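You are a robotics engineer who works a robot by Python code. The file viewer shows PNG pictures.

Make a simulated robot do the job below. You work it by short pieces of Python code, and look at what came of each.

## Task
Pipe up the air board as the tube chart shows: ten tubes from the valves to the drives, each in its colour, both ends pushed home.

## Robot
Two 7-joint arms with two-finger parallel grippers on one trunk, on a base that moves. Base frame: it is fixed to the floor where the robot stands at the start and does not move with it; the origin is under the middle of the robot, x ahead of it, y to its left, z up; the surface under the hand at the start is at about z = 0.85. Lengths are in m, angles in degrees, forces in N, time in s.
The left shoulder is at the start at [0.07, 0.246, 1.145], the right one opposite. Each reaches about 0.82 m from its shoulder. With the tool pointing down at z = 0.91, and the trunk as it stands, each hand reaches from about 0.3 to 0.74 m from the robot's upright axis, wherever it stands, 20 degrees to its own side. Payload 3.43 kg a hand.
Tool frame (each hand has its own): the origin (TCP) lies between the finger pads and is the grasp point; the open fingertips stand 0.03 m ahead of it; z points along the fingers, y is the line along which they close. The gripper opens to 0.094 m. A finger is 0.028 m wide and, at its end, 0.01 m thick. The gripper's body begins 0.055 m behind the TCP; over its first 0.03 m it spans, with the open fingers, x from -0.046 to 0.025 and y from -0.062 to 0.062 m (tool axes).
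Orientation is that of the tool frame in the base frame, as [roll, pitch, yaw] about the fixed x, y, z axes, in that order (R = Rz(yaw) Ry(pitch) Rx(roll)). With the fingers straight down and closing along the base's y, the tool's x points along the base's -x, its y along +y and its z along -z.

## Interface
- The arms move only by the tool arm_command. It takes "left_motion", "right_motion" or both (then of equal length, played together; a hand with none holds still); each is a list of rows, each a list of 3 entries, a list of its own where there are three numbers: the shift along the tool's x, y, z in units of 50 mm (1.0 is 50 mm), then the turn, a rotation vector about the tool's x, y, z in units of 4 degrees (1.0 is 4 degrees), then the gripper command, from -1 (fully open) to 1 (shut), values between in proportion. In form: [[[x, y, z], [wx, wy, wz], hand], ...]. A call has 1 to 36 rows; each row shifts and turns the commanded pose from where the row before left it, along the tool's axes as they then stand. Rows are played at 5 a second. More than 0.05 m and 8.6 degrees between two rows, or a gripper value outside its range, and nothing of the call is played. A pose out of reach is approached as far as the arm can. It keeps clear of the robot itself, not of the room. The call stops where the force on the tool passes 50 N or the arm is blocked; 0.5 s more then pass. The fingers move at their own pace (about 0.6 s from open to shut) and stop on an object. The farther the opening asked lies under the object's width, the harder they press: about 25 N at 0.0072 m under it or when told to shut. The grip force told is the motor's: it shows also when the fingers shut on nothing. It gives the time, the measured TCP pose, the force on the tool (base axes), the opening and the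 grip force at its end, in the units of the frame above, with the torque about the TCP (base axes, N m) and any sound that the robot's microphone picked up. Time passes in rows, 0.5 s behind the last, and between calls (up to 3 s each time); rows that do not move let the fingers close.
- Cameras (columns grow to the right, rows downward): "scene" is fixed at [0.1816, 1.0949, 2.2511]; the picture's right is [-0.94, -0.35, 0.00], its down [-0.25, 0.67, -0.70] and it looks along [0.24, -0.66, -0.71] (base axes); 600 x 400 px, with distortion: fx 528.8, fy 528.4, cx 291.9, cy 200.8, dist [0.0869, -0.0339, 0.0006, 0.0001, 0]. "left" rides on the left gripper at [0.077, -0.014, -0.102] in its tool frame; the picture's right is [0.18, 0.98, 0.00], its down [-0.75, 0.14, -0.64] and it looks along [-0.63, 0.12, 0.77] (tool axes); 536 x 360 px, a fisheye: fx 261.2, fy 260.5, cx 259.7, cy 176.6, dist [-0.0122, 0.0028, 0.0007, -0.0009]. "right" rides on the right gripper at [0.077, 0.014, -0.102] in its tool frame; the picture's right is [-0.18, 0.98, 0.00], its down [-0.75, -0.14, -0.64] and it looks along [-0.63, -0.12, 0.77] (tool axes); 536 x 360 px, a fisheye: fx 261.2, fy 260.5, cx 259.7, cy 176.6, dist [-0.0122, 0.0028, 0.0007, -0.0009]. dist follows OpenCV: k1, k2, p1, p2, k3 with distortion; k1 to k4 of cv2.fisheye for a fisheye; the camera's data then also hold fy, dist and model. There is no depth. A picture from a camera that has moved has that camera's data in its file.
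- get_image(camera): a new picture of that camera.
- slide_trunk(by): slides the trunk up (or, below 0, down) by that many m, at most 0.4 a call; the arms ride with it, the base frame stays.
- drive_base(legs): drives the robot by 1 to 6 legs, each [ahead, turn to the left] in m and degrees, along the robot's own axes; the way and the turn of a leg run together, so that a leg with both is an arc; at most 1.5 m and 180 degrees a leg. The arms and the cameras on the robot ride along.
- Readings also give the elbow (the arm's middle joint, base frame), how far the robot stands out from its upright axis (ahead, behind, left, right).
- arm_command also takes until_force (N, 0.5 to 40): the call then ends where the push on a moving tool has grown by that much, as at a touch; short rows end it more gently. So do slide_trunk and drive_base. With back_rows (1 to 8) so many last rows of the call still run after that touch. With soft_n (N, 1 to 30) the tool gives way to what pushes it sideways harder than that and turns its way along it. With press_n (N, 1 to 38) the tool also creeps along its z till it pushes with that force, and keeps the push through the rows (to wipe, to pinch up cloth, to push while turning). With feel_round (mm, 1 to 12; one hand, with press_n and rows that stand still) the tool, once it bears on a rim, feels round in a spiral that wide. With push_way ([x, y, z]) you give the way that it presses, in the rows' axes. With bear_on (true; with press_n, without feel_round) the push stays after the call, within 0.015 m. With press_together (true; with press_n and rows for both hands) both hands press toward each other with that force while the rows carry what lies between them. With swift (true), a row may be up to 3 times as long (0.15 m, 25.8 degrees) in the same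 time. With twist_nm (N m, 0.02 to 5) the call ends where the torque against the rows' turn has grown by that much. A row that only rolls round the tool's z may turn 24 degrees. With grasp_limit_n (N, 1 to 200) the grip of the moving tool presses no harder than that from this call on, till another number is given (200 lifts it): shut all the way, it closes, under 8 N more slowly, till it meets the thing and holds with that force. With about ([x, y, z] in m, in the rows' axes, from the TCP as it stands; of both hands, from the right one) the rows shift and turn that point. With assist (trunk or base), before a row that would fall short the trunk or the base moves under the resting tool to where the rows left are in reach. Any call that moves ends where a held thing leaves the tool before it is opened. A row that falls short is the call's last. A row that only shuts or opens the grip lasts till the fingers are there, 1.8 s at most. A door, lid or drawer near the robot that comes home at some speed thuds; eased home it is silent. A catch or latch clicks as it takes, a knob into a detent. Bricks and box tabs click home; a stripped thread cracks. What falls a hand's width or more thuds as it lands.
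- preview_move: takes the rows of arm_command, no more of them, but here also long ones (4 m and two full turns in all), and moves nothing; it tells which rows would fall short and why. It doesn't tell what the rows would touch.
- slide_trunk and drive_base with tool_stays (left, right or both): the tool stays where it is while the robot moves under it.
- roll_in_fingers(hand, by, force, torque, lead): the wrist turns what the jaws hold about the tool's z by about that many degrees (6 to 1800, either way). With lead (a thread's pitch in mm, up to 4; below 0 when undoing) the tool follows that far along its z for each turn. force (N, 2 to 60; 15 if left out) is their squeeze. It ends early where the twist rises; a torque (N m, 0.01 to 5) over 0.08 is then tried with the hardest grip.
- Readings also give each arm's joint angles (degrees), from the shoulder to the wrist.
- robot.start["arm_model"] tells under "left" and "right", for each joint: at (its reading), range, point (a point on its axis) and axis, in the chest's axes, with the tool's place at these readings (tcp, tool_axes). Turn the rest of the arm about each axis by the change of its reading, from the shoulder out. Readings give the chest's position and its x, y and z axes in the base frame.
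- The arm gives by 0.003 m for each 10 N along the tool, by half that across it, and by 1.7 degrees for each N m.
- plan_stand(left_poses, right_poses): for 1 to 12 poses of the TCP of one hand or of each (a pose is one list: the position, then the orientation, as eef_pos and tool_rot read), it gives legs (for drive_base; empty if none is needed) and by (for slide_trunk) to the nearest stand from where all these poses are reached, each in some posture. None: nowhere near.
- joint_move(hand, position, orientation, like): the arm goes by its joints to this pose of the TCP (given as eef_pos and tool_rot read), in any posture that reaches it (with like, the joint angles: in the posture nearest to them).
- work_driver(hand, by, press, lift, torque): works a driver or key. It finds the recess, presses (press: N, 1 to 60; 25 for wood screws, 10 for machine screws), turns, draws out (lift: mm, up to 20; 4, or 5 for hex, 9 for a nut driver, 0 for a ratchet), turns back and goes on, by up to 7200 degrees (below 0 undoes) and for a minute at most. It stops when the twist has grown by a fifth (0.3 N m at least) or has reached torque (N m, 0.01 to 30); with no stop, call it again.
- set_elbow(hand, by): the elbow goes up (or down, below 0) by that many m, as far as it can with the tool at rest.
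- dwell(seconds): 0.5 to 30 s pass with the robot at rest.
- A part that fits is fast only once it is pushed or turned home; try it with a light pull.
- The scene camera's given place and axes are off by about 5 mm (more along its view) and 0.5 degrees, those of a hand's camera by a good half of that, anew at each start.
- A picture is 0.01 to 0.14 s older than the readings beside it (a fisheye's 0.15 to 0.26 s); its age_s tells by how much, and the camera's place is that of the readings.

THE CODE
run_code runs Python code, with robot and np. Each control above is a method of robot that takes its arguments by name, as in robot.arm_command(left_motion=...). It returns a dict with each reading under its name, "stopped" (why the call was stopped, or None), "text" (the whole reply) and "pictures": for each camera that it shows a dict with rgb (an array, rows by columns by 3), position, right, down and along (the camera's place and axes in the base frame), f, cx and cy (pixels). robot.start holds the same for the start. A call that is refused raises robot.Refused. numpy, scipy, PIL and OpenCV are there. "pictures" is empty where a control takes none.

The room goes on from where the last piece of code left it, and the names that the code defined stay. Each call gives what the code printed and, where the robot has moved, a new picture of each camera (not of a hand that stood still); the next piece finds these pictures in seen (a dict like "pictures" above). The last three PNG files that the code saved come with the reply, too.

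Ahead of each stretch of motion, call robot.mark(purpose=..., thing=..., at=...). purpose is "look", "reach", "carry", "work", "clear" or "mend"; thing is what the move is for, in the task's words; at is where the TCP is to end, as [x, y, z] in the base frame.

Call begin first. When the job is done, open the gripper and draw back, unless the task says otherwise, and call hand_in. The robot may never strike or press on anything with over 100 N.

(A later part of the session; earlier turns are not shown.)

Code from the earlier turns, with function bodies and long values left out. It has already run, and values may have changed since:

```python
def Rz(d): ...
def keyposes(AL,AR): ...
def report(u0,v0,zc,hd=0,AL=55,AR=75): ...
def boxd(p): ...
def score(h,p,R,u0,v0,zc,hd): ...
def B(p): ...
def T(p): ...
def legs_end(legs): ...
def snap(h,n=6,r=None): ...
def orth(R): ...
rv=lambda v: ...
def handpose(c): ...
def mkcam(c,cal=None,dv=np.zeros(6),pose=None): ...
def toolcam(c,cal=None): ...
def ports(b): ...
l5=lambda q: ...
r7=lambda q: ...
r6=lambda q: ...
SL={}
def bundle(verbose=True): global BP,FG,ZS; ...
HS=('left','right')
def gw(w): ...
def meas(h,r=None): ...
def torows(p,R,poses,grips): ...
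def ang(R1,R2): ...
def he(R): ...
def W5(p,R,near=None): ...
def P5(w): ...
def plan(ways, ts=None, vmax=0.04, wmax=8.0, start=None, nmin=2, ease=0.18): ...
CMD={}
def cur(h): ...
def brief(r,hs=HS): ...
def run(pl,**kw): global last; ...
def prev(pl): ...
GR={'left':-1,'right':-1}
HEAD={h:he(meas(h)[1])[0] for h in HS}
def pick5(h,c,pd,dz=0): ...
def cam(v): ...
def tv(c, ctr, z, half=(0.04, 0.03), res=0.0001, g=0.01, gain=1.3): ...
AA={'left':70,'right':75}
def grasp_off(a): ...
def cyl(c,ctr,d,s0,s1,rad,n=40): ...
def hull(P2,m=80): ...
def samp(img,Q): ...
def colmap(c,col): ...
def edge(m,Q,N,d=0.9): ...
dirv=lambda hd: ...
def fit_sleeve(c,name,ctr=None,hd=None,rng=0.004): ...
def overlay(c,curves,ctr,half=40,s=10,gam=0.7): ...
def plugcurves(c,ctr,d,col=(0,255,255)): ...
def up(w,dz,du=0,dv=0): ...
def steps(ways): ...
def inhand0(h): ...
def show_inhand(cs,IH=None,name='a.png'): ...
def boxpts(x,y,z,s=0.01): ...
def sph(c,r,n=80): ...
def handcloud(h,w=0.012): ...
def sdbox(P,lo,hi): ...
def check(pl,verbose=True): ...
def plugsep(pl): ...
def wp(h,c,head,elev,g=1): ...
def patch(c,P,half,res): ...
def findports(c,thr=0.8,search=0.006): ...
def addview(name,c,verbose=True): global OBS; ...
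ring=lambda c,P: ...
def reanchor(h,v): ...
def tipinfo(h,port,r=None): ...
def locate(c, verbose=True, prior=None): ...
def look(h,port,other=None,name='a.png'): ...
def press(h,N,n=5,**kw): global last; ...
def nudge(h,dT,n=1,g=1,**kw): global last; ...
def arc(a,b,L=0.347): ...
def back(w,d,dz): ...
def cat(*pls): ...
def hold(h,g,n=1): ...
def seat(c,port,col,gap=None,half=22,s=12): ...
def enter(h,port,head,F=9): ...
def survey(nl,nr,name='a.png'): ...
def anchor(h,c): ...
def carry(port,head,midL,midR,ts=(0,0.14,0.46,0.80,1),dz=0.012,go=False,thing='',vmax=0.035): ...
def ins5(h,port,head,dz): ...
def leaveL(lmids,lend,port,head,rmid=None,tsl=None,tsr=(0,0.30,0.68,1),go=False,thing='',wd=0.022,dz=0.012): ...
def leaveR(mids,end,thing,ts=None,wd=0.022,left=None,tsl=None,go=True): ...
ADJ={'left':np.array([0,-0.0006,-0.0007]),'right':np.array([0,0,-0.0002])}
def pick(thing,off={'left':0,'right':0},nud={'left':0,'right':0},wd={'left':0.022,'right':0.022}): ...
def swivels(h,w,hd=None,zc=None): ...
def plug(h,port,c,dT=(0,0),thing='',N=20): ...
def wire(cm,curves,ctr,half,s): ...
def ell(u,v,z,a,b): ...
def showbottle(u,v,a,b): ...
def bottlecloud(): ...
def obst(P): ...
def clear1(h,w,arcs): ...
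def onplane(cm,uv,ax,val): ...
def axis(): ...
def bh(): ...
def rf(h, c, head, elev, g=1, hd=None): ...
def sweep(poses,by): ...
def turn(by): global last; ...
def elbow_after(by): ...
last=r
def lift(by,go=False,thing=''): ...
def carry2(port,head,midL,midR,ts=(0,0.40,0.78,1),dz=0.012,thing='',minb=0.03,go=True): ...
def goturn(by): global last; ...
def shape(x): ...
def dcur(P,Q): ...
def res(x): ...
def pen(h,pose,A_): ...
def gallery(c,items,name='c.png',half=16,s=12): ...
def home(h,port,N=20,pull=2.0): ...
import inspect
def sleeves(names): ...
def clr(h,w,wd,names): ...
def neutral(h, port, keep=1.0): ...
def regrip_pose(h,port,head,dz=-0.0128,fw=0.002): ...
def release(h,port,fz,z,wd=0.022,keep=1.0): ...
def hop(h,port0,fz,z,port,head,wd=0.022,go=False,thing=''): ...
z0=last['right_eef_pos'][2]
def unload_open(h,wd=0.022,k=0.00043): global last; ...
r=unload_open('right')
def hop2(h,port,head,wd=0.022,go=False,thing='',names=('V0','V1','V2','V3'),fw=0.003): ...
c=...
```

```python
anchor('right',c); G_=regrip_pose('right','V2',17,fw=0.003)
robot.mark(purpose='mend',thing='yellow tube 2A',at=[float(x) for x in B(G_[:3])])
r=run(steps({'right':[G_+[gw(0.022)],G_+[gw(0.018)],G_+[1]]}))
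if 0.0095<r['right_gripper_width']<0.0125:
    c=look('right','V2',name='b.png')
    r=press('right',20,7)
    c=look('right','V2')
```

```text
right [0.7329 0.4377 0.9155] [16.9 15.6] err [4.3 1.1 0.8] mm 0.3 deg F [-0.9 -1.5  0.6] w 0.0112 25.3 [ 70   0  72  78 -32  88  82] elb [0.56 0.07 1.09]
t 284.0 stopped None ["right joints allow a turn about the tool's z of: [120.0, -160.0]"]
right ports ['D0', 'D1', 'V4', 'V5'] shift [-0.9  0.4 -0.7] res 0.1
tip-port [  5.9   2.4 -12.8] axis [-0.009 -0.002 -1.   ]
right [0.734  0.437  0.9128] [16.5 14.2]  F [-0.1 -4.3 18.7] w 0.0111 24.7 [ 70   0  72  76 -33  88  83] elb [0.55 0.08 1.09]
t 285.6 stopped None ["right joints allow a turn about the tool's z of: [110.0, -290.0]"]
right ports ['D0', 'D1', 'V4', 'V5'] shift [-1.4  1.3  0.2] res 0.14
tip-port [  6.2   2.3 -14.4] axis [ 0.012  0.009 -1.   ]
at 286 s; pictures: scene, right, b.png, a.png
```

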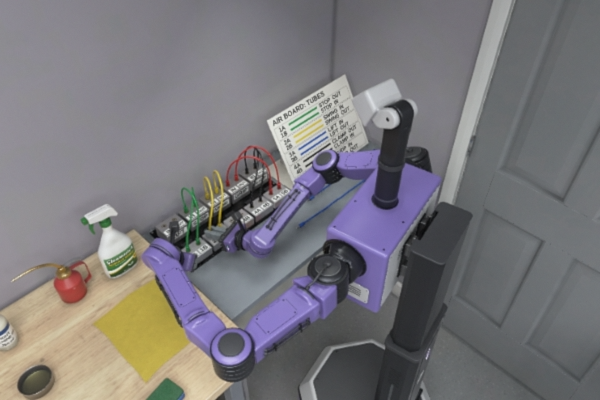

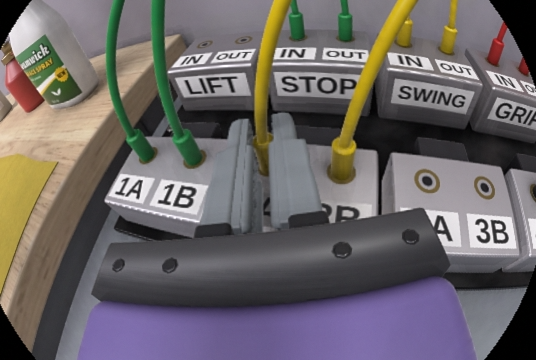

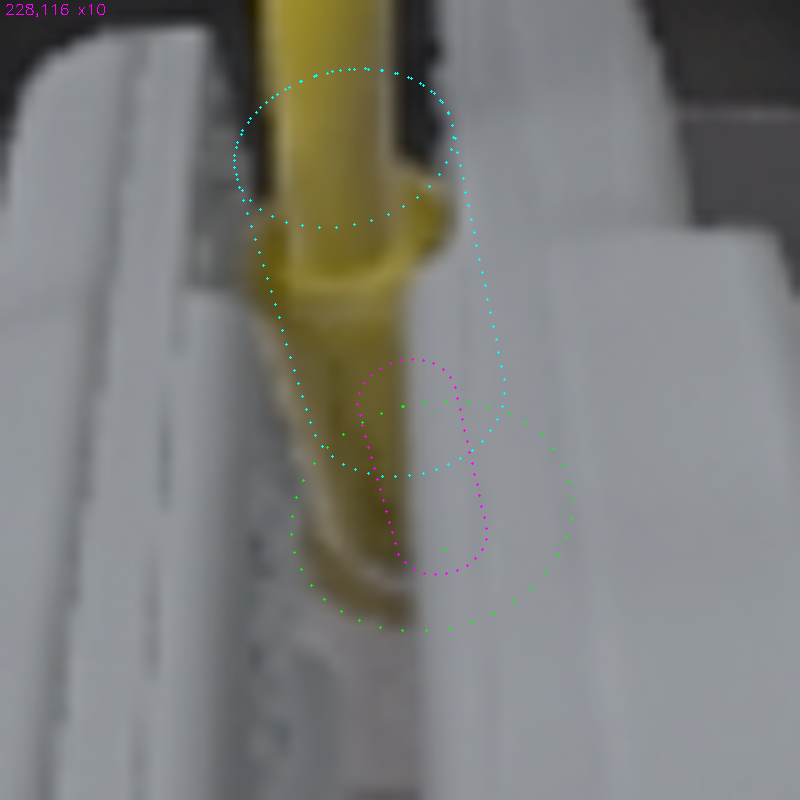

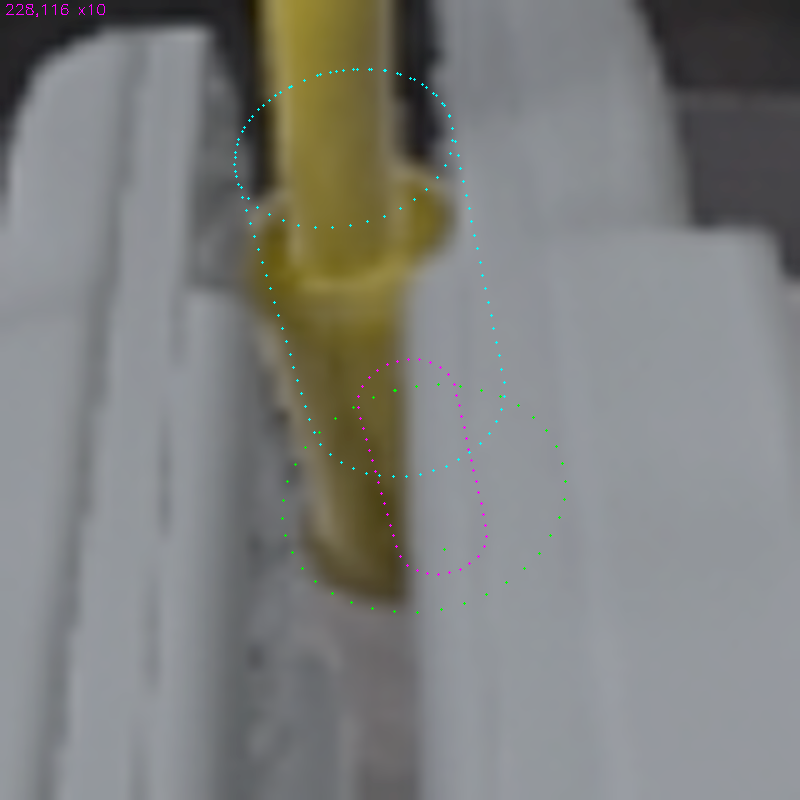

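```python
r=unload_open('right',k=0.00045)
c=look('right','V2'); anchor('right',c)
gallery(c,(('V0','grn'),('V1','grn'),('V2','yel'),('V3','yel'),('D2','grn'),('D3','grn'),('D4','yel'),('D5','yel')),half=24,s=8)
for n in ('blu1L','blu1R','blu2L','blu2R'): print(n,T(SL[n]).round(4))
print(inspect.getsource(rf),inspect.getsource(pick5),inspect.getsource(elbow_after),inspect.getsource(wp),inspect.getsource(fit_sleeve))
print(bh(),axis(),last['chest position'])
```

```text
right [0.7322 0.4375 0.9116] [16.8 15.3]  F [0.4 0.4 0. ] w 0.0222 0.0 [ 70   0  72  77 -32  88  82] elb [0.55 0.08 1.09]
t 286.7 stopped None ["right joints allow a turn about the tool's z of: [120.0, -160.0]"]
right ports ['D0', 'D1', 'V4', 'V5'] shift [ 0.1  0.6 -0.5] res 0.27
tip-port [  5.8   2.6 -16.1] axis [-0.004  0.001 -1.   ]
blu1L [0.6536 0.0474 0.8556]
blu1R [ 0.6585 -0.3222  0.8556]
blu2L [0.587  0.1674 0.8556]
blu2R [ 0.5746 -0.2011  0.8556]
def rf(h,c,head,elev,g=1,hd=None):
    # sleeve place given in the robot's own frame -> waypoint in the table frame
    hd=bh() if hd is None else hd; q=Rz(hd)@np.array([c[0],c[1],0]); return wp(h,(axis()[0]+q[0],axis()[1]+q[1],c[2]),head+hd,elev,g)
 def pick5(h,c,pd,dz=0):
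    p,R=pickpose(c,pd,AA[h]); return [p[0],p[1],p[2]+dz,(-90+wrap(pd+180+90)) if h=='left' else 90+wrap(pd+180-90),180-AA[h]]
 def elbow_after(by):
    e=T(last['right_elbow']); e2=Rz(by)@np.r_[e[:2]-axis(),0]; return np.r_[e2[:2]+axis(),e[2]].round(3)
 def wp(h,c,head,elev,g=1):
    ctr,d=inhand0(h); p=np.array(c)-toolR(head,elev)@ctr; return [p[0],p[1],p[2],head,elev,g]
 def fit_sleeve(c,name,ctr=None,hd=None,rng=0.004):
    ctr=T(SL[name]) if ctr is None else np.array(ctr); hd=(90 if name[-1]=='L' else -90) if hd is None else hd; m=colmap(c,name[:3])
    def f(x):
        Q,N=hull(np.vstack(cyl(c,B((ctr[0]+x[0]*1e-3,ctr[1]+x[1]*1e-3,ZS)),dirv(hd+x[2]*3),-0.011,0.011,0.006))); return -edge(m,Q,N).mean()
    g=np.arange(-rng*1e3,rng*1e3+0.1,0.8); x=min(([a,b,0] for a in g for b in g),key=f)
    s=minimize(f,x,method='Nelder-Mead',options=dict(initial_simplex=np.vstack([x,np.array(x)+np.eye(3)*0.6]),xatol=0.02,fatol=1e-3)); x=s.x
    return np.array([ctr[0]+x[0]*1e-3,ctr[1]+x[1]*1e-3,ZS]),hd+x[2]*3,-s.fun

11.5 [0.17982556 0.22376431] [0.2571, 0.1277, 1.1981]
at 287 s; pictures: scene, right, a.png, c.png
```

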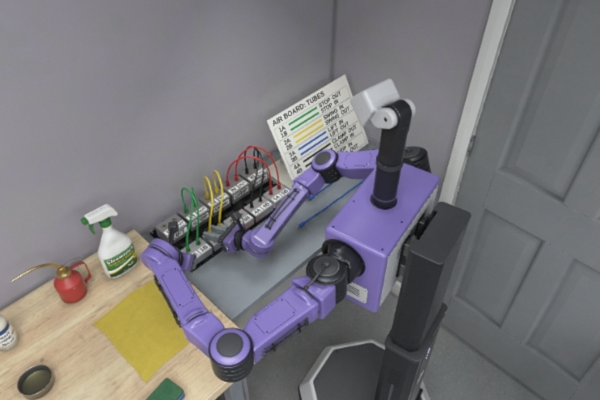

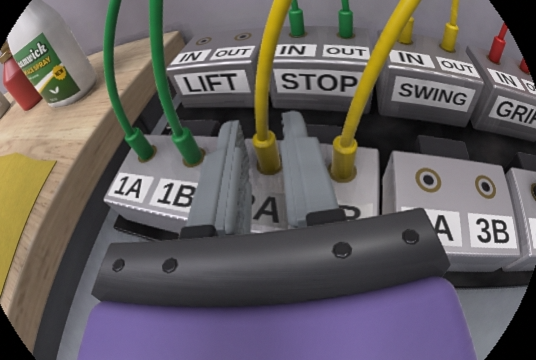

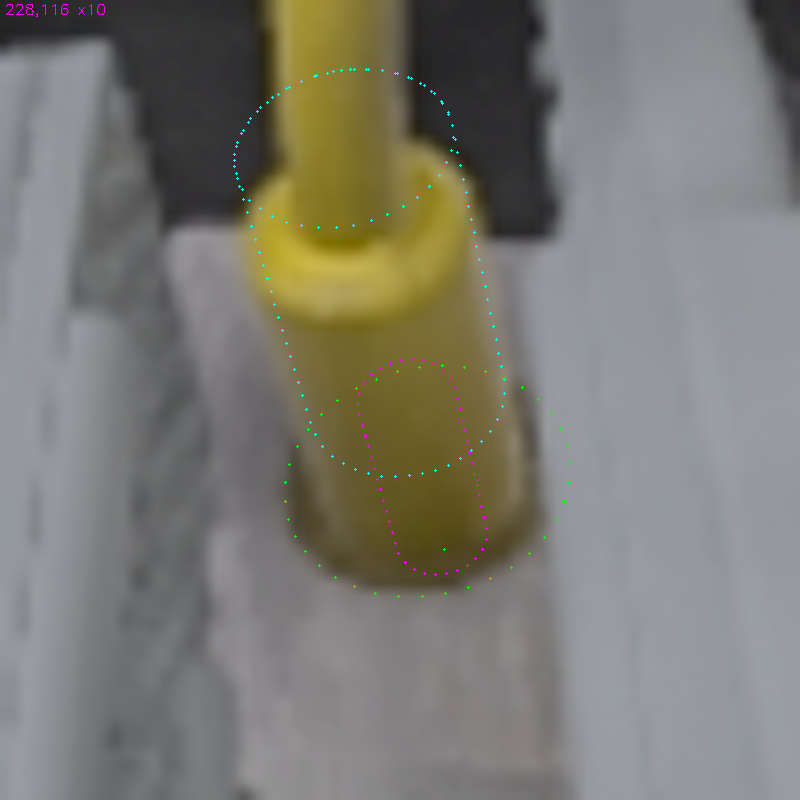

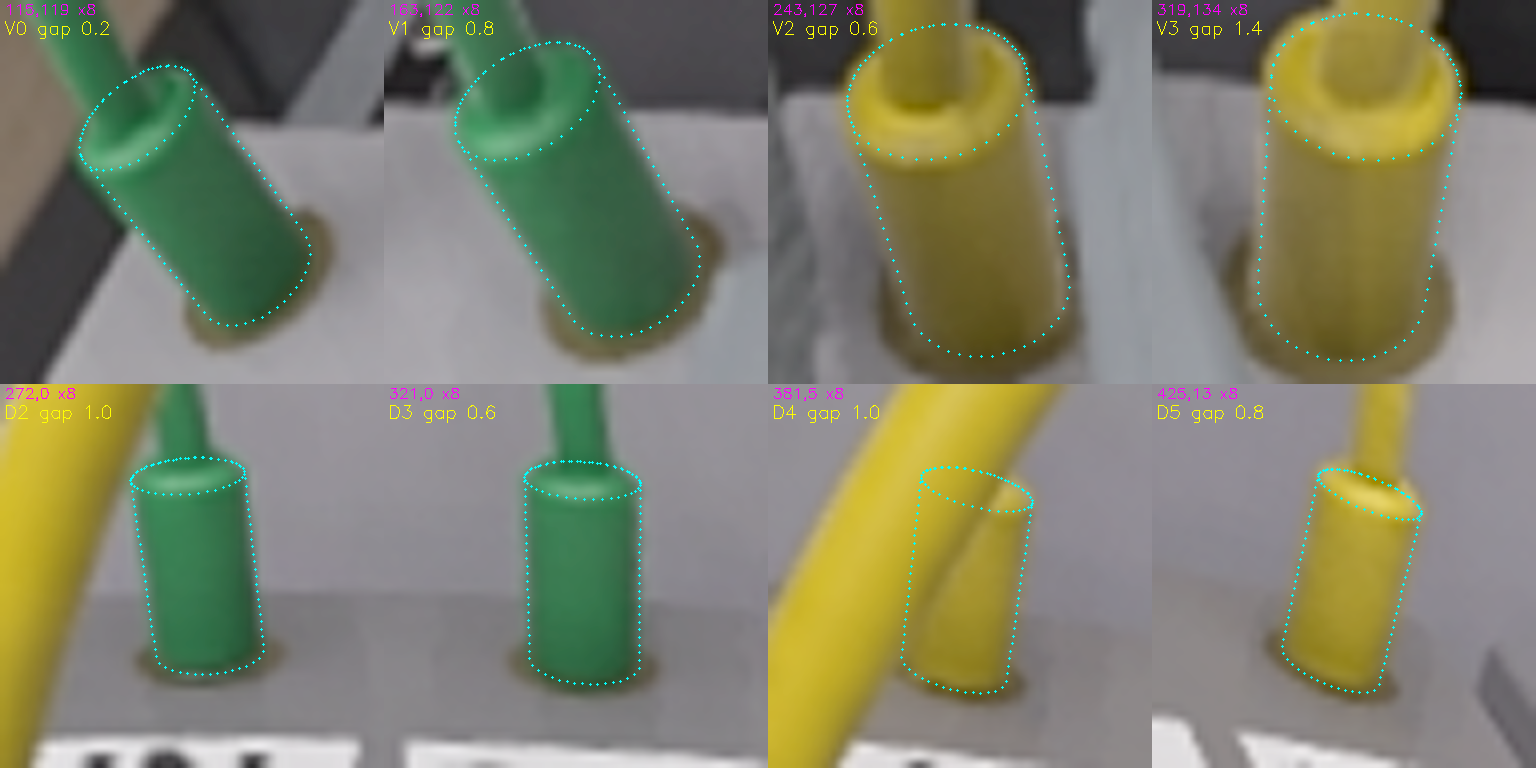

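```python
def rot5(w,a):
    q=Rz(a)@np.array([w[0]-axis()[0],w[1]-axis()[1],0]); return [axis()[0]+q[0],axis()[1]+q[1],w[2],w[3]+a]+list(w[4:])
def pv(pl): 
    return robot.preview_move(**{h+'_motion':pl[h]['rows'] for h in pl})['text']
g=gw(0.022)
for hb in (11.5,0,-10,-20):
    a=bh()-hb
    pL=rot5(pick5('left',T(SL['blu2L']),90,0),a); pR=rot5(pick5('right',T(SL['blu2R']),-90,0),a)
    w=list(W5(*cur('right'),HEAD['right']))
    pl=plan({'left':[up(pL,0.06,0)+[g],pL+[g]],'right':[back(w,0.04,0.012)+[g],[0.645,0.27,0.97,55,45,g],up(pR,0.06,0)+[g],pR+[g]]},ts={'left':[0,0.85,1],'right':[0,0.12,0.4,0.85,1]},vmax=0.045,wmax=8.3)
    print(hb,len(pl['left']['rows']),np.round(pL,3),np.round(pR,3)); print(pv(pl)[:600])
```

```text
11.5 24 [  0.587   0.154   0.883 -90.    110.   ] [  0.575  -0.19    0.883  90.    105.   ]
left hand would fall short: row 12 (row 12: the arm would meet the other arm; short by 0.014 m and 2.0 degrees; no clear posture reaches the last pose from here; it does with the base 0.1 m ahead and 0.0 to the left and the trunk moved by -0.3; with assist the robot looks for a place from which the rows are in reach)
0 22 [  0.593   0.237   0.883 -78.5   110.   ] [  0.649  -0.103   0.883 101.5   105.   ]
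every row is in reach
-10 22 [  0.584   0.308   0.883 -68.5   110.   ] [  0.699  -0.017   0.883 111.5   105.   ]
every row is in reach
-20 23 [  0.563   0.377   0.883 -58.5   110.   ] [  0.733   0.077   0.883 121.5   105.   ]
every row is in reach
at 287 s; pictures: scene
```

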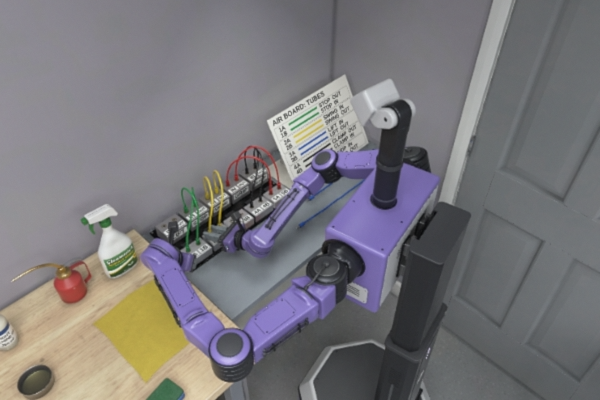

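```python
preL=pick5('left',T(SL['blu2L']),90,0.04); preR=pick5('right',T(SL['blu2R']),-90,0.04)
w=list(W5(*cur('right'),HEAD['right'])); w0=list(W5(*cur('left'),HEAD['left']))+[GR['left']]
def reach2(extra=False):
    ways={'left':[w0,[0.585,0.42,1.0,-78,88,g],preL+[g]],'right':[back(w,0.04,0.012)+[g],[0.645,0.27,0.975,50,42,g],[0.60,-0.02,0.975,82,88,g],preR+[g]]}
    pl=plan(ways,ts={'left':[0,0.25,0.62,1],'right':[0,0.13,0.38,0.68,0.95]},vmax=0.04,wmax=8)
    if extra:
        st={h:pl[h]['poses'][-1] for h in HS}; H0=dict(HEAD); HEAD.update({h:pl[h]['head'] for h in HS})
        p2=plan({'left':[up(preL,-0.04,0)+[g]],'right':[up(preR,-0.04,0)+[g]]},start=st); HEAD.update(H0); pl=cat(pl,p2)
    return pl
pl=reach2(True); o=check(pl); print(pv(pl))
```

```text
26 rows {'l-fing-table': (0.001, 26), 'r-fing-table': (0.001, 26), 'r-fing-valves': (0.003, 1), 'r-arc-2B': (0.019, 1), 'r-arc-2A': (0.005, 1), 'r-arc-1B': (0.027, 1), 'hands': (0.077, 22)}
every row is in reach
at 287 s; pictures: scene
```

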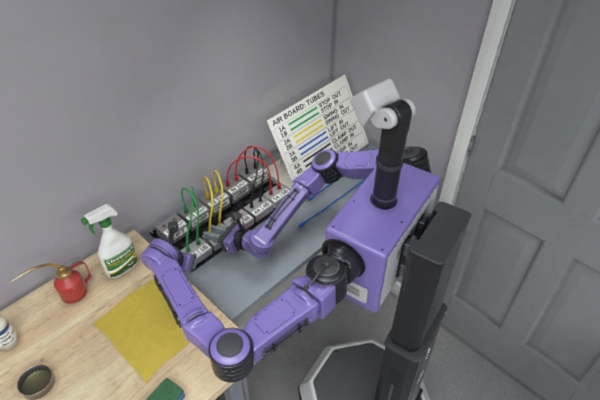

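```python
print('L'); swivels('left',up(preL,-0.04,0)[:5]); print('R'); swivels('right',up(preR,-0.04,0)[:5])
print(T(last['right_elbow']),T(last['left_elbow']))
```

```text
L
  sw -45 mg 0 [ 51 -23 106  62 -30 153 -92] elb [0.43 0.38 1.04] chest 0.13
  sw -30 mg 1 [ 60 -21  96  62  -5 142 -77] elb [0.45 0.39 1.07] chest 0.15
  sw -15 mg 1 [ 69 -21  87  62  17 131 -65] elb [0.46 0.4  1.1 ] chest 0.16
  sw 0 mg 0 [ 77 -22  77  62  37 120 -56] elb [0.47 0.4  1.14] chest 0.17
R
  sw -45 mg 0 [ 154  146   29  126  -30  145 -141] elb [ 0.25 -0.19  0.98] chest 0.26
  sw -30 mg 13 [ 145  134   29  126   -9  132 -121] elb [ 0.25 -0.24  1.03] chest 0.28
  sw -15 mg 0 [ -47   58 -146  126   10  118 -103] elb [ 0.27 -0.27  1.09] chest 0.29
  sw -15 mg 17 [ 133  122   34  126   10  118 -103] elb [ 0.27 -0.27  1.09] chest 0.29
  sw 0 mg 17 [112 111  47 126  25 103 -88] elb [ 0.29 -0.29  1.15] chest 0.3
  sw 15 mg 17 [ 69 105  84 126  39  89 -76] elb [ 0.31 -0.29  1.21] chest 0.31
  sw 30 mg 17 [ 20 108 126 126  51  74 -66] elb [ 0.35 -0.28  1.27] chest 0.31
  sw 45 mg 3 [ -5 119 144 126  62  60 -57] elb [ 0.38 -0.25  1.32] chest 0.31
  sw 60 mg 8 [161  49 -30 126  73  45 -50] elb [ 0.42 -0.21  1.36] chest 0.3
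  sw 75 mg 17 [152  37 -29 126  84  30 -45] elb [ 0.46 -0.16  1.38] chest 0.27
  sw 90 mg 17 [144  25 -30 126 101  16 -47] elb [ 0.49 -0.1   1.39] chest 0.24
[0.55050508 0.07525027 1.0915    ] [0.21433541 0.77012644 1.1996    ]
at 287 s; pictures: none, as the robot has not moved
```

```python
for hb in (4,-3,-12):
    print('=== hb',hb)
    print('L pick'); swivels('left',up(preL,-0.04,0)[:5],hb); print('R pick'); swivels('right',up(preR,-0.04,0)[:5],hb)
    print('L D1'); swivels('left',ins5('left','D1',-42,-0.016),hb); print('R V5'); swivels('right',ins5('right','V5',10,-0.016),hb)
```

```text
=== hb 4
L pick
  sw -45 mg 0 [ 50 -13 108  72 -38 164 -96] elb [0.46 0.4  1.03] chest 0.15
  sw -30 mg 12 [ 59 -11  98  72  -8 147 -75] elb [0.48 0.41 1.06] chest 0.16
  sw -15 mg 12 [ 69 -10  88  72  17 133 -60] elb [0.5  0.41 1.1 ] chest 0.18
  sw 0 mg 11 [ 78 -12  78  72  38 121 -50] elb [0.51 0.41 1.14] chest 0.19
  sw 15 mg 8 [ 88 -14  69  72  57 109 -43] elb [0.51 0.4  1.18] chest 0.19
  sw 30 mg 4 [ 96 -18  59  72  74  98 -39] elb [0.51 0.38 1.21] chest 0.19
R pick
  sw -45 mg 3 [ 167  140   13  122  -31  147 -139] elb [ 0.26 -0.21  0.98] chest 0.26
  sw -30 mg 7 [ 163  127   10  122   -9  133 -118] elb [ 0.26 -0.25  1.03] chest 0.27
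  sw -15 mg 11 [ 158  113    8  122   11  119 -101] elb [ 0.27 -0.29  1.09] chest 0.29
  sw 0 mg 19 [151  99   9 122  27 104 -86] elb [ 0.29 -0.3   1.15] chest 0.3
  sw 30 mg 14 [156  72  -8 122  54  75 -65] elb [ 0.35 -0.29  1.27] chest 0.3
  sw 45 mg 18 [151  58  -9 122  66  61 -57] elb [ 0.38 -0.26  1.31] chest 0.3
  sw 60 mg 22 [147  44 -12 122  78  46 -52] elb [ 0.41 -0.21  1.35] chest 0.28
  sw 75 mg 22 [143  31 -15 122  92  32 -50] elb [ 0.45 -0.16  1.38] chest 0.26
  sw 90 mg 22 [139  18 -19 122 115  18 -58] elb [ 0.47 -0.1   1.38] chest 0.23
L D1
  sw -30 mg 10 [ 44  40 136  65 102  43 -78] elb [0.4  0.66 1.04] chest 0.27
  sw -15 mg 29 [ 53  45 118  65 123  36 -83] elb [0.41 0.67 1.07] chest 0.28
  sw 0 mg 14 [ 65  48  97  65 149  31 -95] elb [0.42 0.68 1.11] chest 0.3
  sw 30 mg 8 [  89   43   55   65 -156   32 -128] elb [0.45 0.67 1.18] chest 0.3
  sw 45 mg 29 [  97   37   37   65 -135   38 -141] elb [0.46 0.65 1.2 ] chest 0.29
  sw 60 mg 23 [ 102   30   22   65 -119   46 -148] elb [0.48 0.63 1.23] chest 0.28
  sw 75 mg 19 [ 105   22    9   65 -108   55 -153] elb [0.49 0.6  1.24] chest 0.26
  sw 90 mg 16 [ 105   13   -3   65  -98   64 -155] elb [0.51 0.56 1.24] chest 0.25
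R V5
  sw -75 mg 17 [ 14   3 129  96 -64  63  45] elb [ 0.35 -0.    0.92] chest 0.16
  sw -60 mg 28 [ 24  10 119  96 -61  71  51] elb [ 0.4  -0.03  0.94] chest 0.16
  sw -45 mg 37 [ 35  14 107  96 -57  79  58] elb [ 0.44 -0.05  0.97] chest 0.17
  sw -30 mg 39 [ 47  17  95  96 -52  86  64] elb [ 0.48 -0.06  1.01] chest 0.18
  sw -15 mg 39 [ 59  16  82  96 -46  91  72] elb [ 0.51 -0.05  1.05] chest 0.19
  sw 0 mg 36 [ 71  13  69  96 -38  94  81] elb [ 0.54 -0.04  1.1 ] chest 0.2
  sw 15 mg 31 [ 82   8  58  96 -30  96  91] elb [ 0.55 -0.01  1.14] chest 0.21
  sw 30 mg 23 [ 91   1  48  96 -21  95 102] elb [0.55 0.02 1.19] chest 0.21
  sw 45 mg 15 [100  -8  39  96 -11  92 114] elb [0.55 0.06 1.22] chest 0.21
  sw 60 mg 5 [107 -17  32  96   0  87 125] elb [0.53 0.1  1.25] chest 0.19
=== hb -3
L pick
  sw -30 mg 12 [ 58  -2 100  80 -10 152 -73] elb [0.51 0.42 1.05] chest 0.17
  sw -15 mg 22 [ 69  -1  90  80  17 135 -56] elb [0.53 0.42 1.09] chest 0.19
  sw 0 mg 21 [ 79  -2  79  80  38 121 -44] elb [0.54 0.41 1.14] chest 0.21
  sw 15 mg 18 [ 89  -5  69  80  57 108 -36] elb [0.55 0.4  1.18] chest 0.21
  sw 30 mg 13 [ 98  -9  59  80  75  96 -32] elb [0.54 0.38 1.22] chest 0.2
  sw 45 mg 7 [107 -15  50  80  92  85 -31] elb [0.52 0.35 1.26] chest 0.19
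  sw 60 mg 0 [114 -22  41  80 110  75 -33] elb [0.5  0.32 1.29] chest 0.17
R pick
  sw 0 mg 27 [ 45  78 116 116  28 105 -86] elb [ 0.29 -0.31  1.14] chest 0.29
  sw 15 mg 27 [106  76  50 116  43  90 -75] elb [ 0.32 -0.31  1.21] chest 0.29
  sw 30 mg 27 [129  65  21 116  57  76 -66] elb [ 0.34 -0.29  1.26] chest 0.29
  sw 45 mg 27 [136  52   9 116  69  62 -59] elb [ 0.37 -0.26  1.31] chest 0.29
  sw 60 mg 27 [137  38   1 116  83  47 -55] elb [ 0.4  -0.21  1.35] chest 0.27
  sw 75 mg 27 [137  25  -5 116  99  34 -56] elb [ 0.43 -0.16  1.37] chest 0.24
  sw 90 mg 27 [135  11 -11 116 125  22 -67] elb [ 0.45 -0.1   1.38] chest 0.21
L D1
  sw -15 mg 15 [ 40  55 131  74 120  34 -80] elb [0.41 0.68 1.07] chest 0.31
  sw 0 mg 16 [ 56  60 106  74 147  28 -93] elb [0.42 0.7  1.11] chest 0.32
  sw 30 mg 12 [  92   56   52   74 -151   30 -133] elb [0.45 0.68 1.19] chest 0.32
  sw 45 mg 24 [ 103   49   32   74 -130   37 -147] elb [0.47 0.66 1.22] chest 0.31
  sw 60 mg 16 [ 108   40   17   74 -116   46 -155] elb [0.5  0.64 1.24] chest 0.29
  sw 75 mg 12 [ 110   31    4   74 -105   56 -160] elb [0.51 0.6  1.26] chest 0.28
  sw 90 mg 10 [ 110   21   -8   74  -97   66 -162] elb [0.53 0.56 1.26] chest 0.26
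R V5
  sw -75 mg 20 [ 18  -2 125  89 -62  59  46] elb [0.34 0.   0.93] chest 0.16
  sw -60 mg 26 [ 27   3 115  89 -59  67  52] elb [ 0.38 -0.02  0.95] chest 0.16
  sw -45 mg 29 [ 38   7 104  89 -54  74  59] elb [ 0.42 -0.04  0.97] chest 0.17
  sw -30 mg 31 [ 49   8  92  89 -49  80  66] elb [ 0.46 -0.05  1.01] chest 0.18
  sw -15 mg 30 [ 60   8  80  89 -42  85  74] elb [ 0.49 -0.05  1.05] chest 0.19
  sw 0 mg 27 [ 71   5  69  89 -35  88  83] elb [ 0.51 -0.04  1.09] chest 0.2
  sw 15 mg 22 [ 81   0  59  89 -27  89  92] elb [ 0.52 -0.01  1.14] chest 0.2
  sw 30 mg 16 [ 90  -7  49  89 -18  88 103] elb [0.52 0.02 1.18] chest 0.21
  sw 45 mg 8 [ 98 -15  41  89  -8  86 114] elb [0.52 0.05 1.21] chest 0.2
=== hb -12
L pick
  sw -30 mg 7 [ 56  10 104  91 -12 157 -71] elb [0.54 0.42 1.04] chest 0.19
  sw -15 mg 27 [ 68  12  92  91  17 137 -50] elb [0.57 0.42 1.09] chest 0.21
  sw 0 mg 33 [ 79  11  79  91  39 121 -37] elb [0.58 0.42 1.14] chest 0.22
  sw 15 mg 30 [ 90   8  68  91  58 106 -29] elb [0.59 0.4  1.19] chest 0.23
  sw 30 mg 25 [100   2  57  91  75  93 -24] elb [0.58 0.38 1.23] chest 0.22
  sw 45 mg 18 [109  -5  47  91  92  81 -23] elb [0.56 0.35 1.27] chest 0.2
  sw 60 mg 10 [117 -13  39  91 110  71 -25] elb [0.53 0.32 1.3 ] chest 0.18
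  sw 75 mg 0 [124 -22  31  91 128  62 -31] elb [0.5  0.28 1.32] chest 0.15
R pick
  sw -30 mg 3 [  27   50  144  108   -6  132 -116] elb [ 0.26 -0.26  1.03] chest 0.26
  sw -15 mg 23 [  43   59  123  108   13  119 -100] elb [ 0.27 -0.29  1.09] chest 0.28
  sw 0 mg 35 [ 69  63  93 108  30 105 -87] elb [ 0.29 -0.3   1.14] chest 0.29
  sw 15 mg 35 [ 96  60  62 108  46  91 -76] elb [ 0.31 -0.3   1.2 ] chest 0.29
  sw 30 mg 35 [113  52  39 108  60  77 -69] elb [ 0.33 -0.28  1.25] chest 0.29
  sw 45 mg 35 [123  41  24 108  74  63 -63] elb [ 0.36 -0.25  1.3 ] chest 0.28
  sw 60 mg 35 [128  29  14 108  89  50 -61] elb [ 0.38 -0.21  1.33] chest 0.25
  sw 75 mg 35 [130  16   5 108 107  37 -63] elb [ 0.41 -0.16  1.36] chest 0.22
  sw 90 mg 26 [131   3  -3 108 134  27 -76] elb [ 0.43 -0.1   1.36] chest 0.19
L D1
  sw 0 mg 10 [ 26  72 136  83 146  27 -92] elb [0.42 0.7  1.11] chest 0.35
  sw 30 mg 14 [ 100   72   43   83 -149   29 -138] elb [0.46 0.69 1.2 ] chest 0.35
  sw 45 mg 18 [ 115   63   19   83 -128   37 -153] elb [0.49 0.67 1.23] chest 0.34
  sw 60 mg 10 [ 119   53    5   83 -115   48 -161] elb [0.51 0.64 1.26] chest 0.32
  sw 75 mg 6 [ 119   42   -6   83 -105   59 -166] elb [0.54 0.6  1.27] chest 0.3
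  sw 90 mg 3 [ 117   32  -15   83  -98   70 -168] elb [0.56 0.56 1.28] chest 0.28
R V5
  sw -75 mg 13 [ 21 -10 120  80 -60  54  48] elb [0.32 0.02 0.94] chest 0.14
  sw -60 mg 17 [ 30  -6 110  80 -56  61  54] elb [ 0.36 -0.01  0.96] chest 0.14
  sw -45 mg 20 [ 40  -3 100  80 -51  68  61] elb [ 0.39 -0.03  0.98] chest 0.15
  sw -30 mg 20 [ 50  -2  89  80 -45  73  68] elb [ 0.42 -0.04  1.01] chest 0.16
  sw -15 mg 19 [ 61  -3  79  80 -39  77  76] elb [ 0.45 -0.04  1.05] chest 0.17
  sw 0 mg 16 [ 70  -6  68  80 -31  79  85] elb [ 0.47 -0.03  1.09] chest 0.19
  sw 15 mg 12 [ 80 -11  59  80 -23  80  94] elb [ 0.48 -0.01  1.13] chest 0.19
  sw 30 mg 6 [ 88 -17  50  80 -15  80 104] elb [0.48 0.02 1.17] chest 0.19
at 287 s; pictures: none, as the robot has not moved
```

```python
BY=-11.5
tL=rot5(up(preL,0.015,0),-BY); tR=rot5(up(preR,0.015,0),-BY)
w=list(W5(*cur('right'),HEAD['right'])); w0=list(W5(*cur('left'),HEAD['left']))+[GR['left']]
pl=plan({'left':[w0,[0.585,0.46,1.01,-70,85,g],tL[:5]+[g]],'right':[back(w,0.04,0.012)+[g],[0.645,0.28,0.975,50,42,g],[0.635,0.04,0.975,88,88,g],tR[:5]+[g]]},ts={'left':[0,0.25,0.62,1],'right':[0,0.14,0.40,0.72,0.97]},vmax=0.04,wmax=8)
o=check(pl); tx=pv(pl); print(tx); o2=sweep({h:pl[h]['poses'][-1] for h in HS},BY)
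if 'every row' in tx and o['hands'][0]>0.04:
    robot.mark(purpose='reach',thing='blue tube 3B',at=[float(x) for x in B(preR[:3])]); run(pl)
    print([elbow_after(a) for a in np.linspace(0,BY,4)],last['stands out'])
```

```text
21 rows {'r-fing-valves': (0.003, 1), 'r-arc-2B': (0.019, 1), 'r-arc-2A': (0.005, 1), 'r-arc-1B': (0.027, 1), 'hands': (0.077, 21)}
every row is in reach
sweep {}
left [0.597  0.2353 0.9324] [-78.2 110.1] err [ 4.4 -1.5 -5.6] mm 0.3 deg F [0.3 0.3 0.2] w 0.0221 0.0 [ 92  -7  74  79  55 115 -43] elb [0.49 0.47 1.2 ]
right [ 0.6521 -0.1052  0.9378] [101.9 104.7] err [ 2.9 -2.1  0.2] mm 0.6 deg F [ 0.4  0.4 -0.3] w 0.0222 0.0 [134  84  30 122  43 100 -83] elb [ 0.4  -0.28  1.21]
t 291.5 stopped None ["left joints allow a turn about the tool's z of: [130.0, -250.0]", "right joints allow a turn about the tool's z of: [250.0, -100.0]"]
[array([ 0.403, -0.278,  1.214]), array([ 0.369, -0.292,  1.214]), array([ 0.334, -0.303,  1.214]), array([ 0.298, -0.312,  1.214])] [0.472, 0.272, 0.309, 0.602]
at 292 s; pictures: scene, right, left
```

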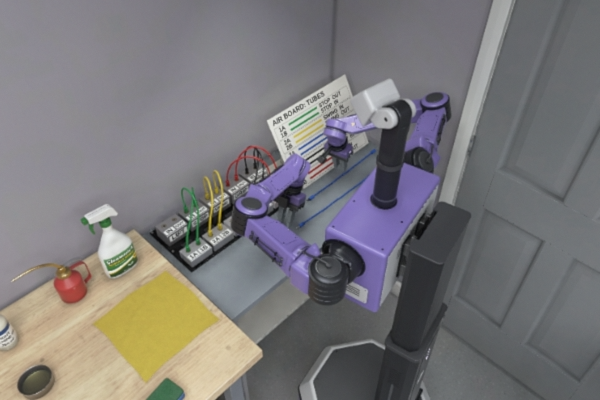

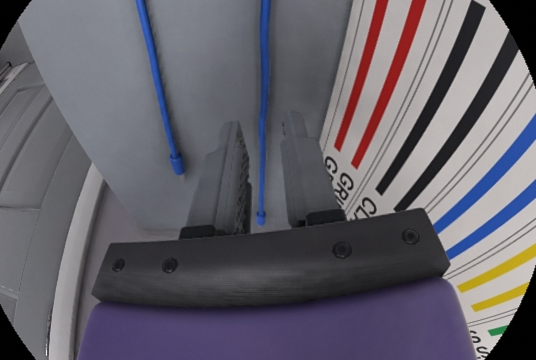

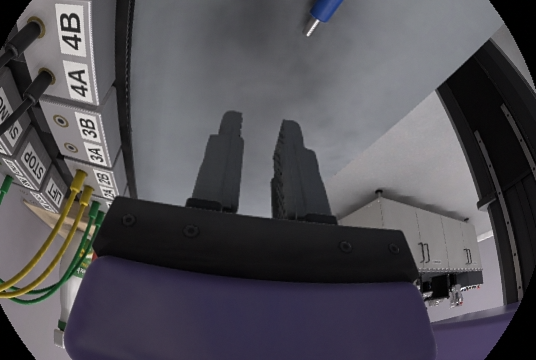

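```python
c=locate(snap('left',8)); gallery(c,(('V6','blk'),('V7','blk'),('V3','yel'),('V2','yel')),half=24,s=8)
robot.mark(purpose='reach',thing='blue tube 3B',at=[float(x) for x in B(preR[:3])])
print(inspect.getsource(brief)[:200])
r=robot.set_elbow(hand='right',by=float(1.35-last['right_elbow'][2])); last=r; brief(r,['right'])
print([elbow_after(a) for a in np.linspace(0,BY,4)])
if min(elbow_after(a)[1] for a in np.linspace(0,BY,8))>-0.268: turn(BY)
```

```text
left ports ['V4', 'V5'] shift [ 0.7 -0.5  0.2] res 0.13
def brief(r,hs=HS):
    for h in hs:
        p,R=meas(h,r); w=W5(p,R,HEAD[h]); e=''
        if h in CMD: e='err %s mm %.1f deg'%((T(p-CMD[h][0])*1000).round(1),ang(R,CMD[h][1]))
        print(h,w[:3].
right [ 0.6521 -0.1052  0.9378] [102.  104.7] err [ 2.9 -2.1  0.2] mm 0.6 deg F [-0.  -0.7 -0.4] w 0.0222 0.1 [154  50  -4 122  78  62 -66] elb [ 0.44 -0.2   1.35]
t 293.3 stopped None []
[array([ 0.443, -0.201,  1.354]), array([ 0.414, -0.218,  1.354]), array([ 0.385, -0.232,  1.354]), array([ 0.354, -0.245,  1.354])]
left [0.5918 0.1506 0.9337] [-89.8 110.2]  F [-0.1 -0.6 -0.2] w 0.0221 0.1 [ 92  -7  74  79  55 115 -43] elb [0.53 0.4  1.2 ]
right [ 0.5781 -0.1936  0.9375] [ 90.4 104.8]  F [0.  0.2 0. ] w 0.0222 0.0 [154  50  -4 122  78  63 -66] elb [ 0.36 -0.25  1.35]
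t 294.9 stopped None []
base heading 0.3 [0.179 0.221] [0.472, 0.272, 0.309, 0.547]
at 295 s; pictures: scene, right, left, c.png
```

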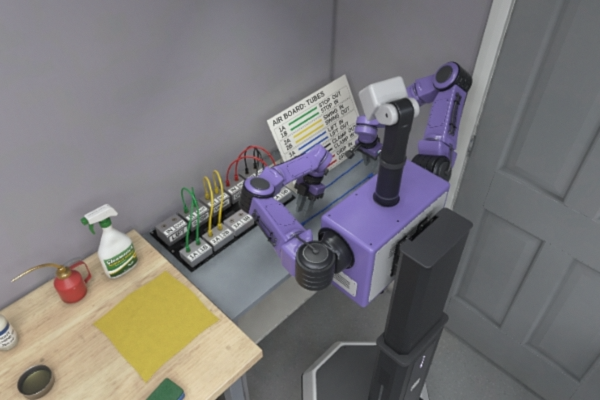

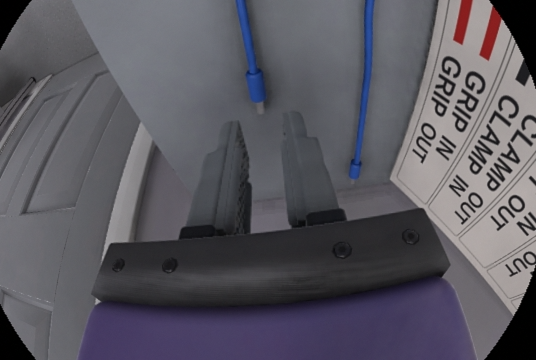

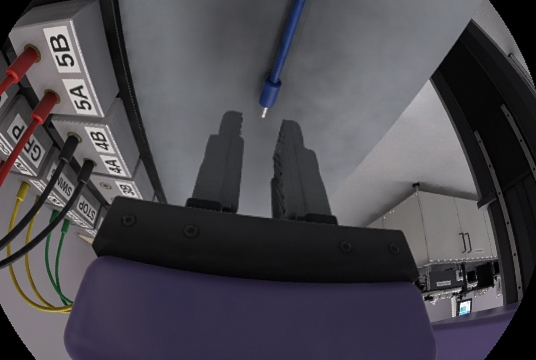

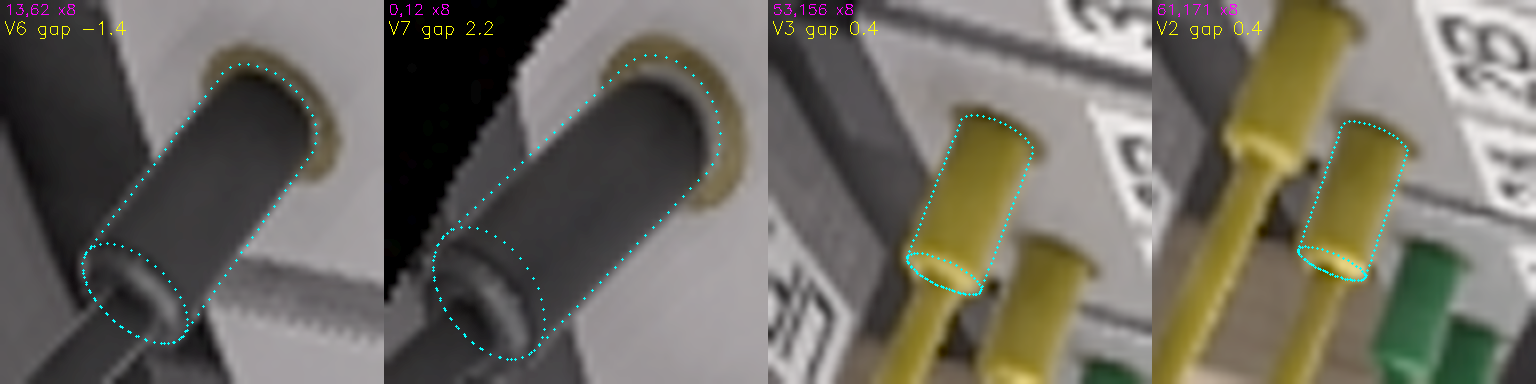

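```python
c=locate(snap('left',8),False); gallery(c,(('V9','red'),('V8','red'),('V7','blk'),('V6','blk')),half=28,s=7)
survey('blu2L','blu2R'); print(ADJ)
```

```text
blu2L [0.5853 0.168  0.8556] 88.2 score 4.8 moved [-1.7  0.6  0. ] pose-cmd [-0.1 -0.2 -0.6]
blu2R [ 0.5739 -0.201   0.8556] -92.4 score 5.9 moved [-0.7  0.1  0. ] pose-cmd [0. 0. 0.]
{'left': array([ 0.    ,  0.    , -0.0005]), 'right': array([0.    , 0.0003, 0.    ])}
at 295 s; pictures: c.png, a.png
```

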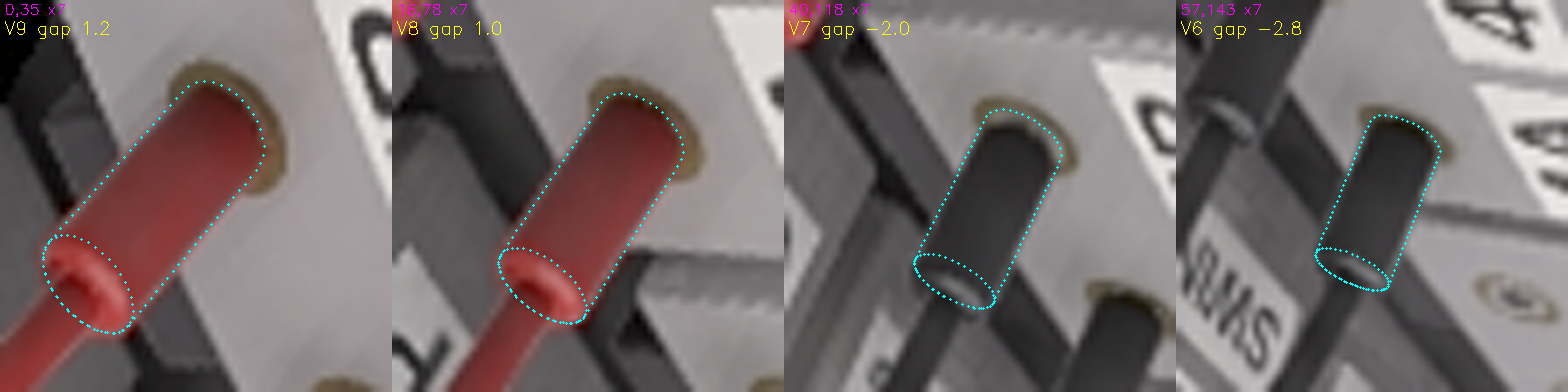

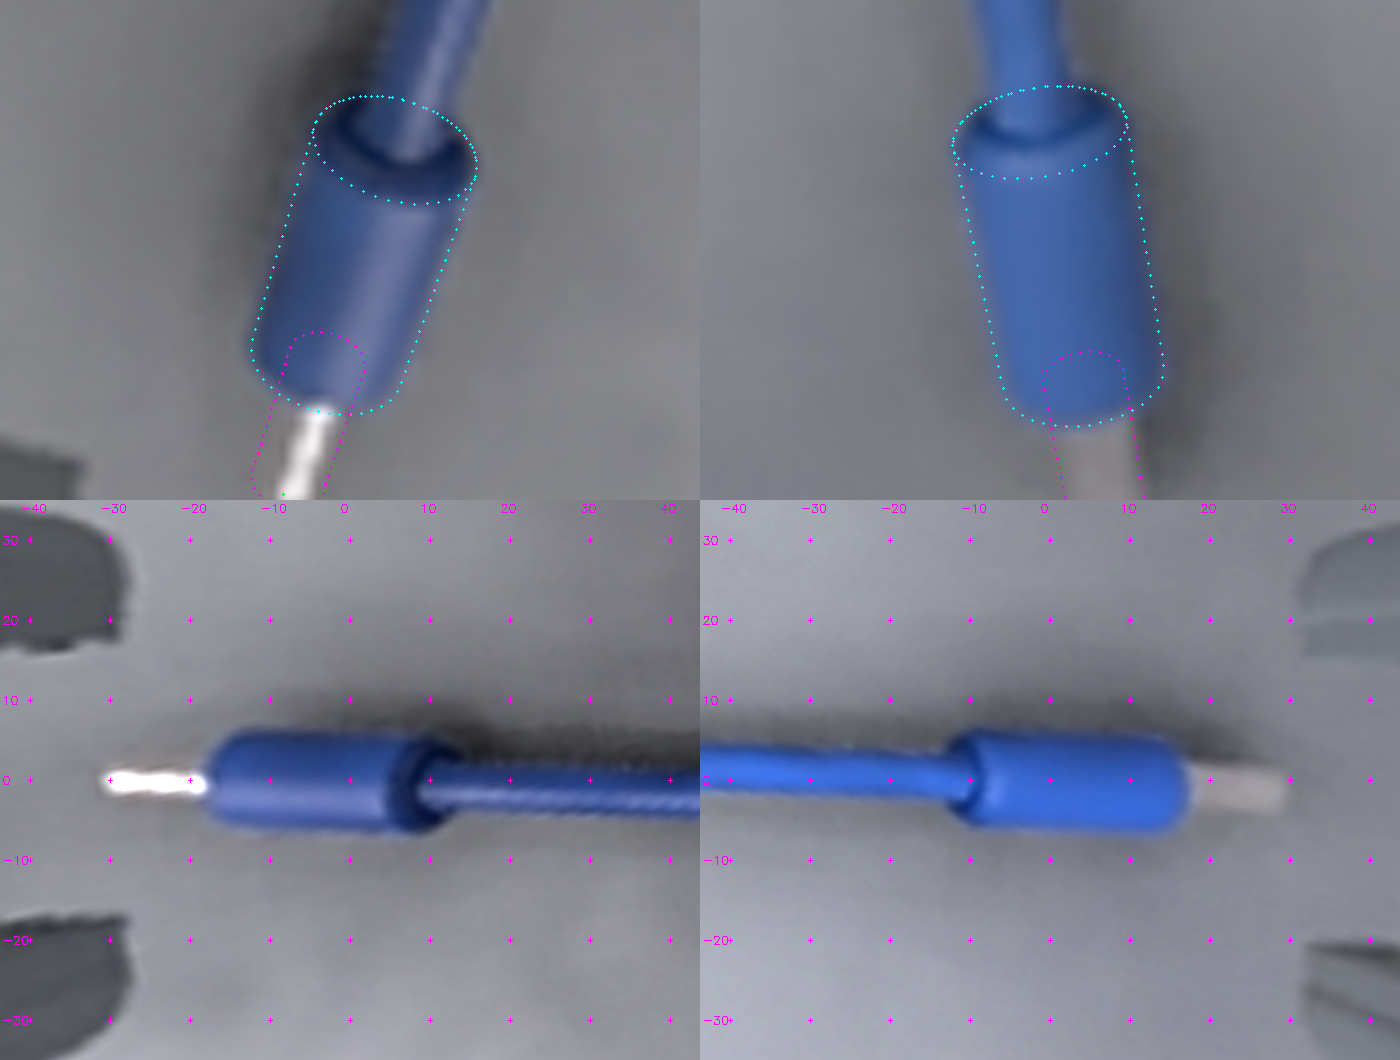

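```python
ok=pick('blue tube 3B'); print(ok)
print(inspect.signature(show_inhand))
```

```text
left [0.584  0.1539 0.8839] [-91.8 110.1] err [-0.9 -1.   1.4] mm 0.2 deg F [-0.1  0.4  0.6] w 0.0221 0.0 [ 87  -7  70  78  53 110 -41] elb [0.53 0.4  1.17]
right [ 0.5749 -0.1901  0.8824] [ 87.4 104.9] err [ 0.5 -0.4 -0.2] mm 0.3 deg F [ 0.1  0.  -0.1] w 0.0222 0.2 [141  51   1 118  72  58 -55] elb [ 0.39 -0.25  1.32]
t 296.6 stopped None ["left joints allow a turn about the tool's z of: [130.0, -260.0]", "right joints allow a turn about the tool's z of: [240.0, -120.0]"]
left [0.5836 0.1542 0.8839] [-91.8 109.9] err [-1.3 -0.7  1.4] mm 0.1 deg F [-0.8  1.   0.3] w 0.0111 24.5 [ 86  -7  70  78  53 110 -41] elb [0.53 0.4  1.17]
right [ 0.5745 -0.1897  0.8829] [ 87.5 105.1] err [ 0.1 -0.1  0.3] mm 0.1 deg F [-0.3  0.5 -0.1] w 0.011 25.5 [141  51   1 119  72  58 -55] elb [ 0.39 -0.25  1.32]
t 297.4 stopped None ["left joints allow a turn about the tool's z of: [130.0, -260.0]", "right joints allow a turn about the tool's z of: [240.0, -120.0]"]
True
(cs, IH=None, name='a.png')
at 297 s; pictures: scene, right, left
```

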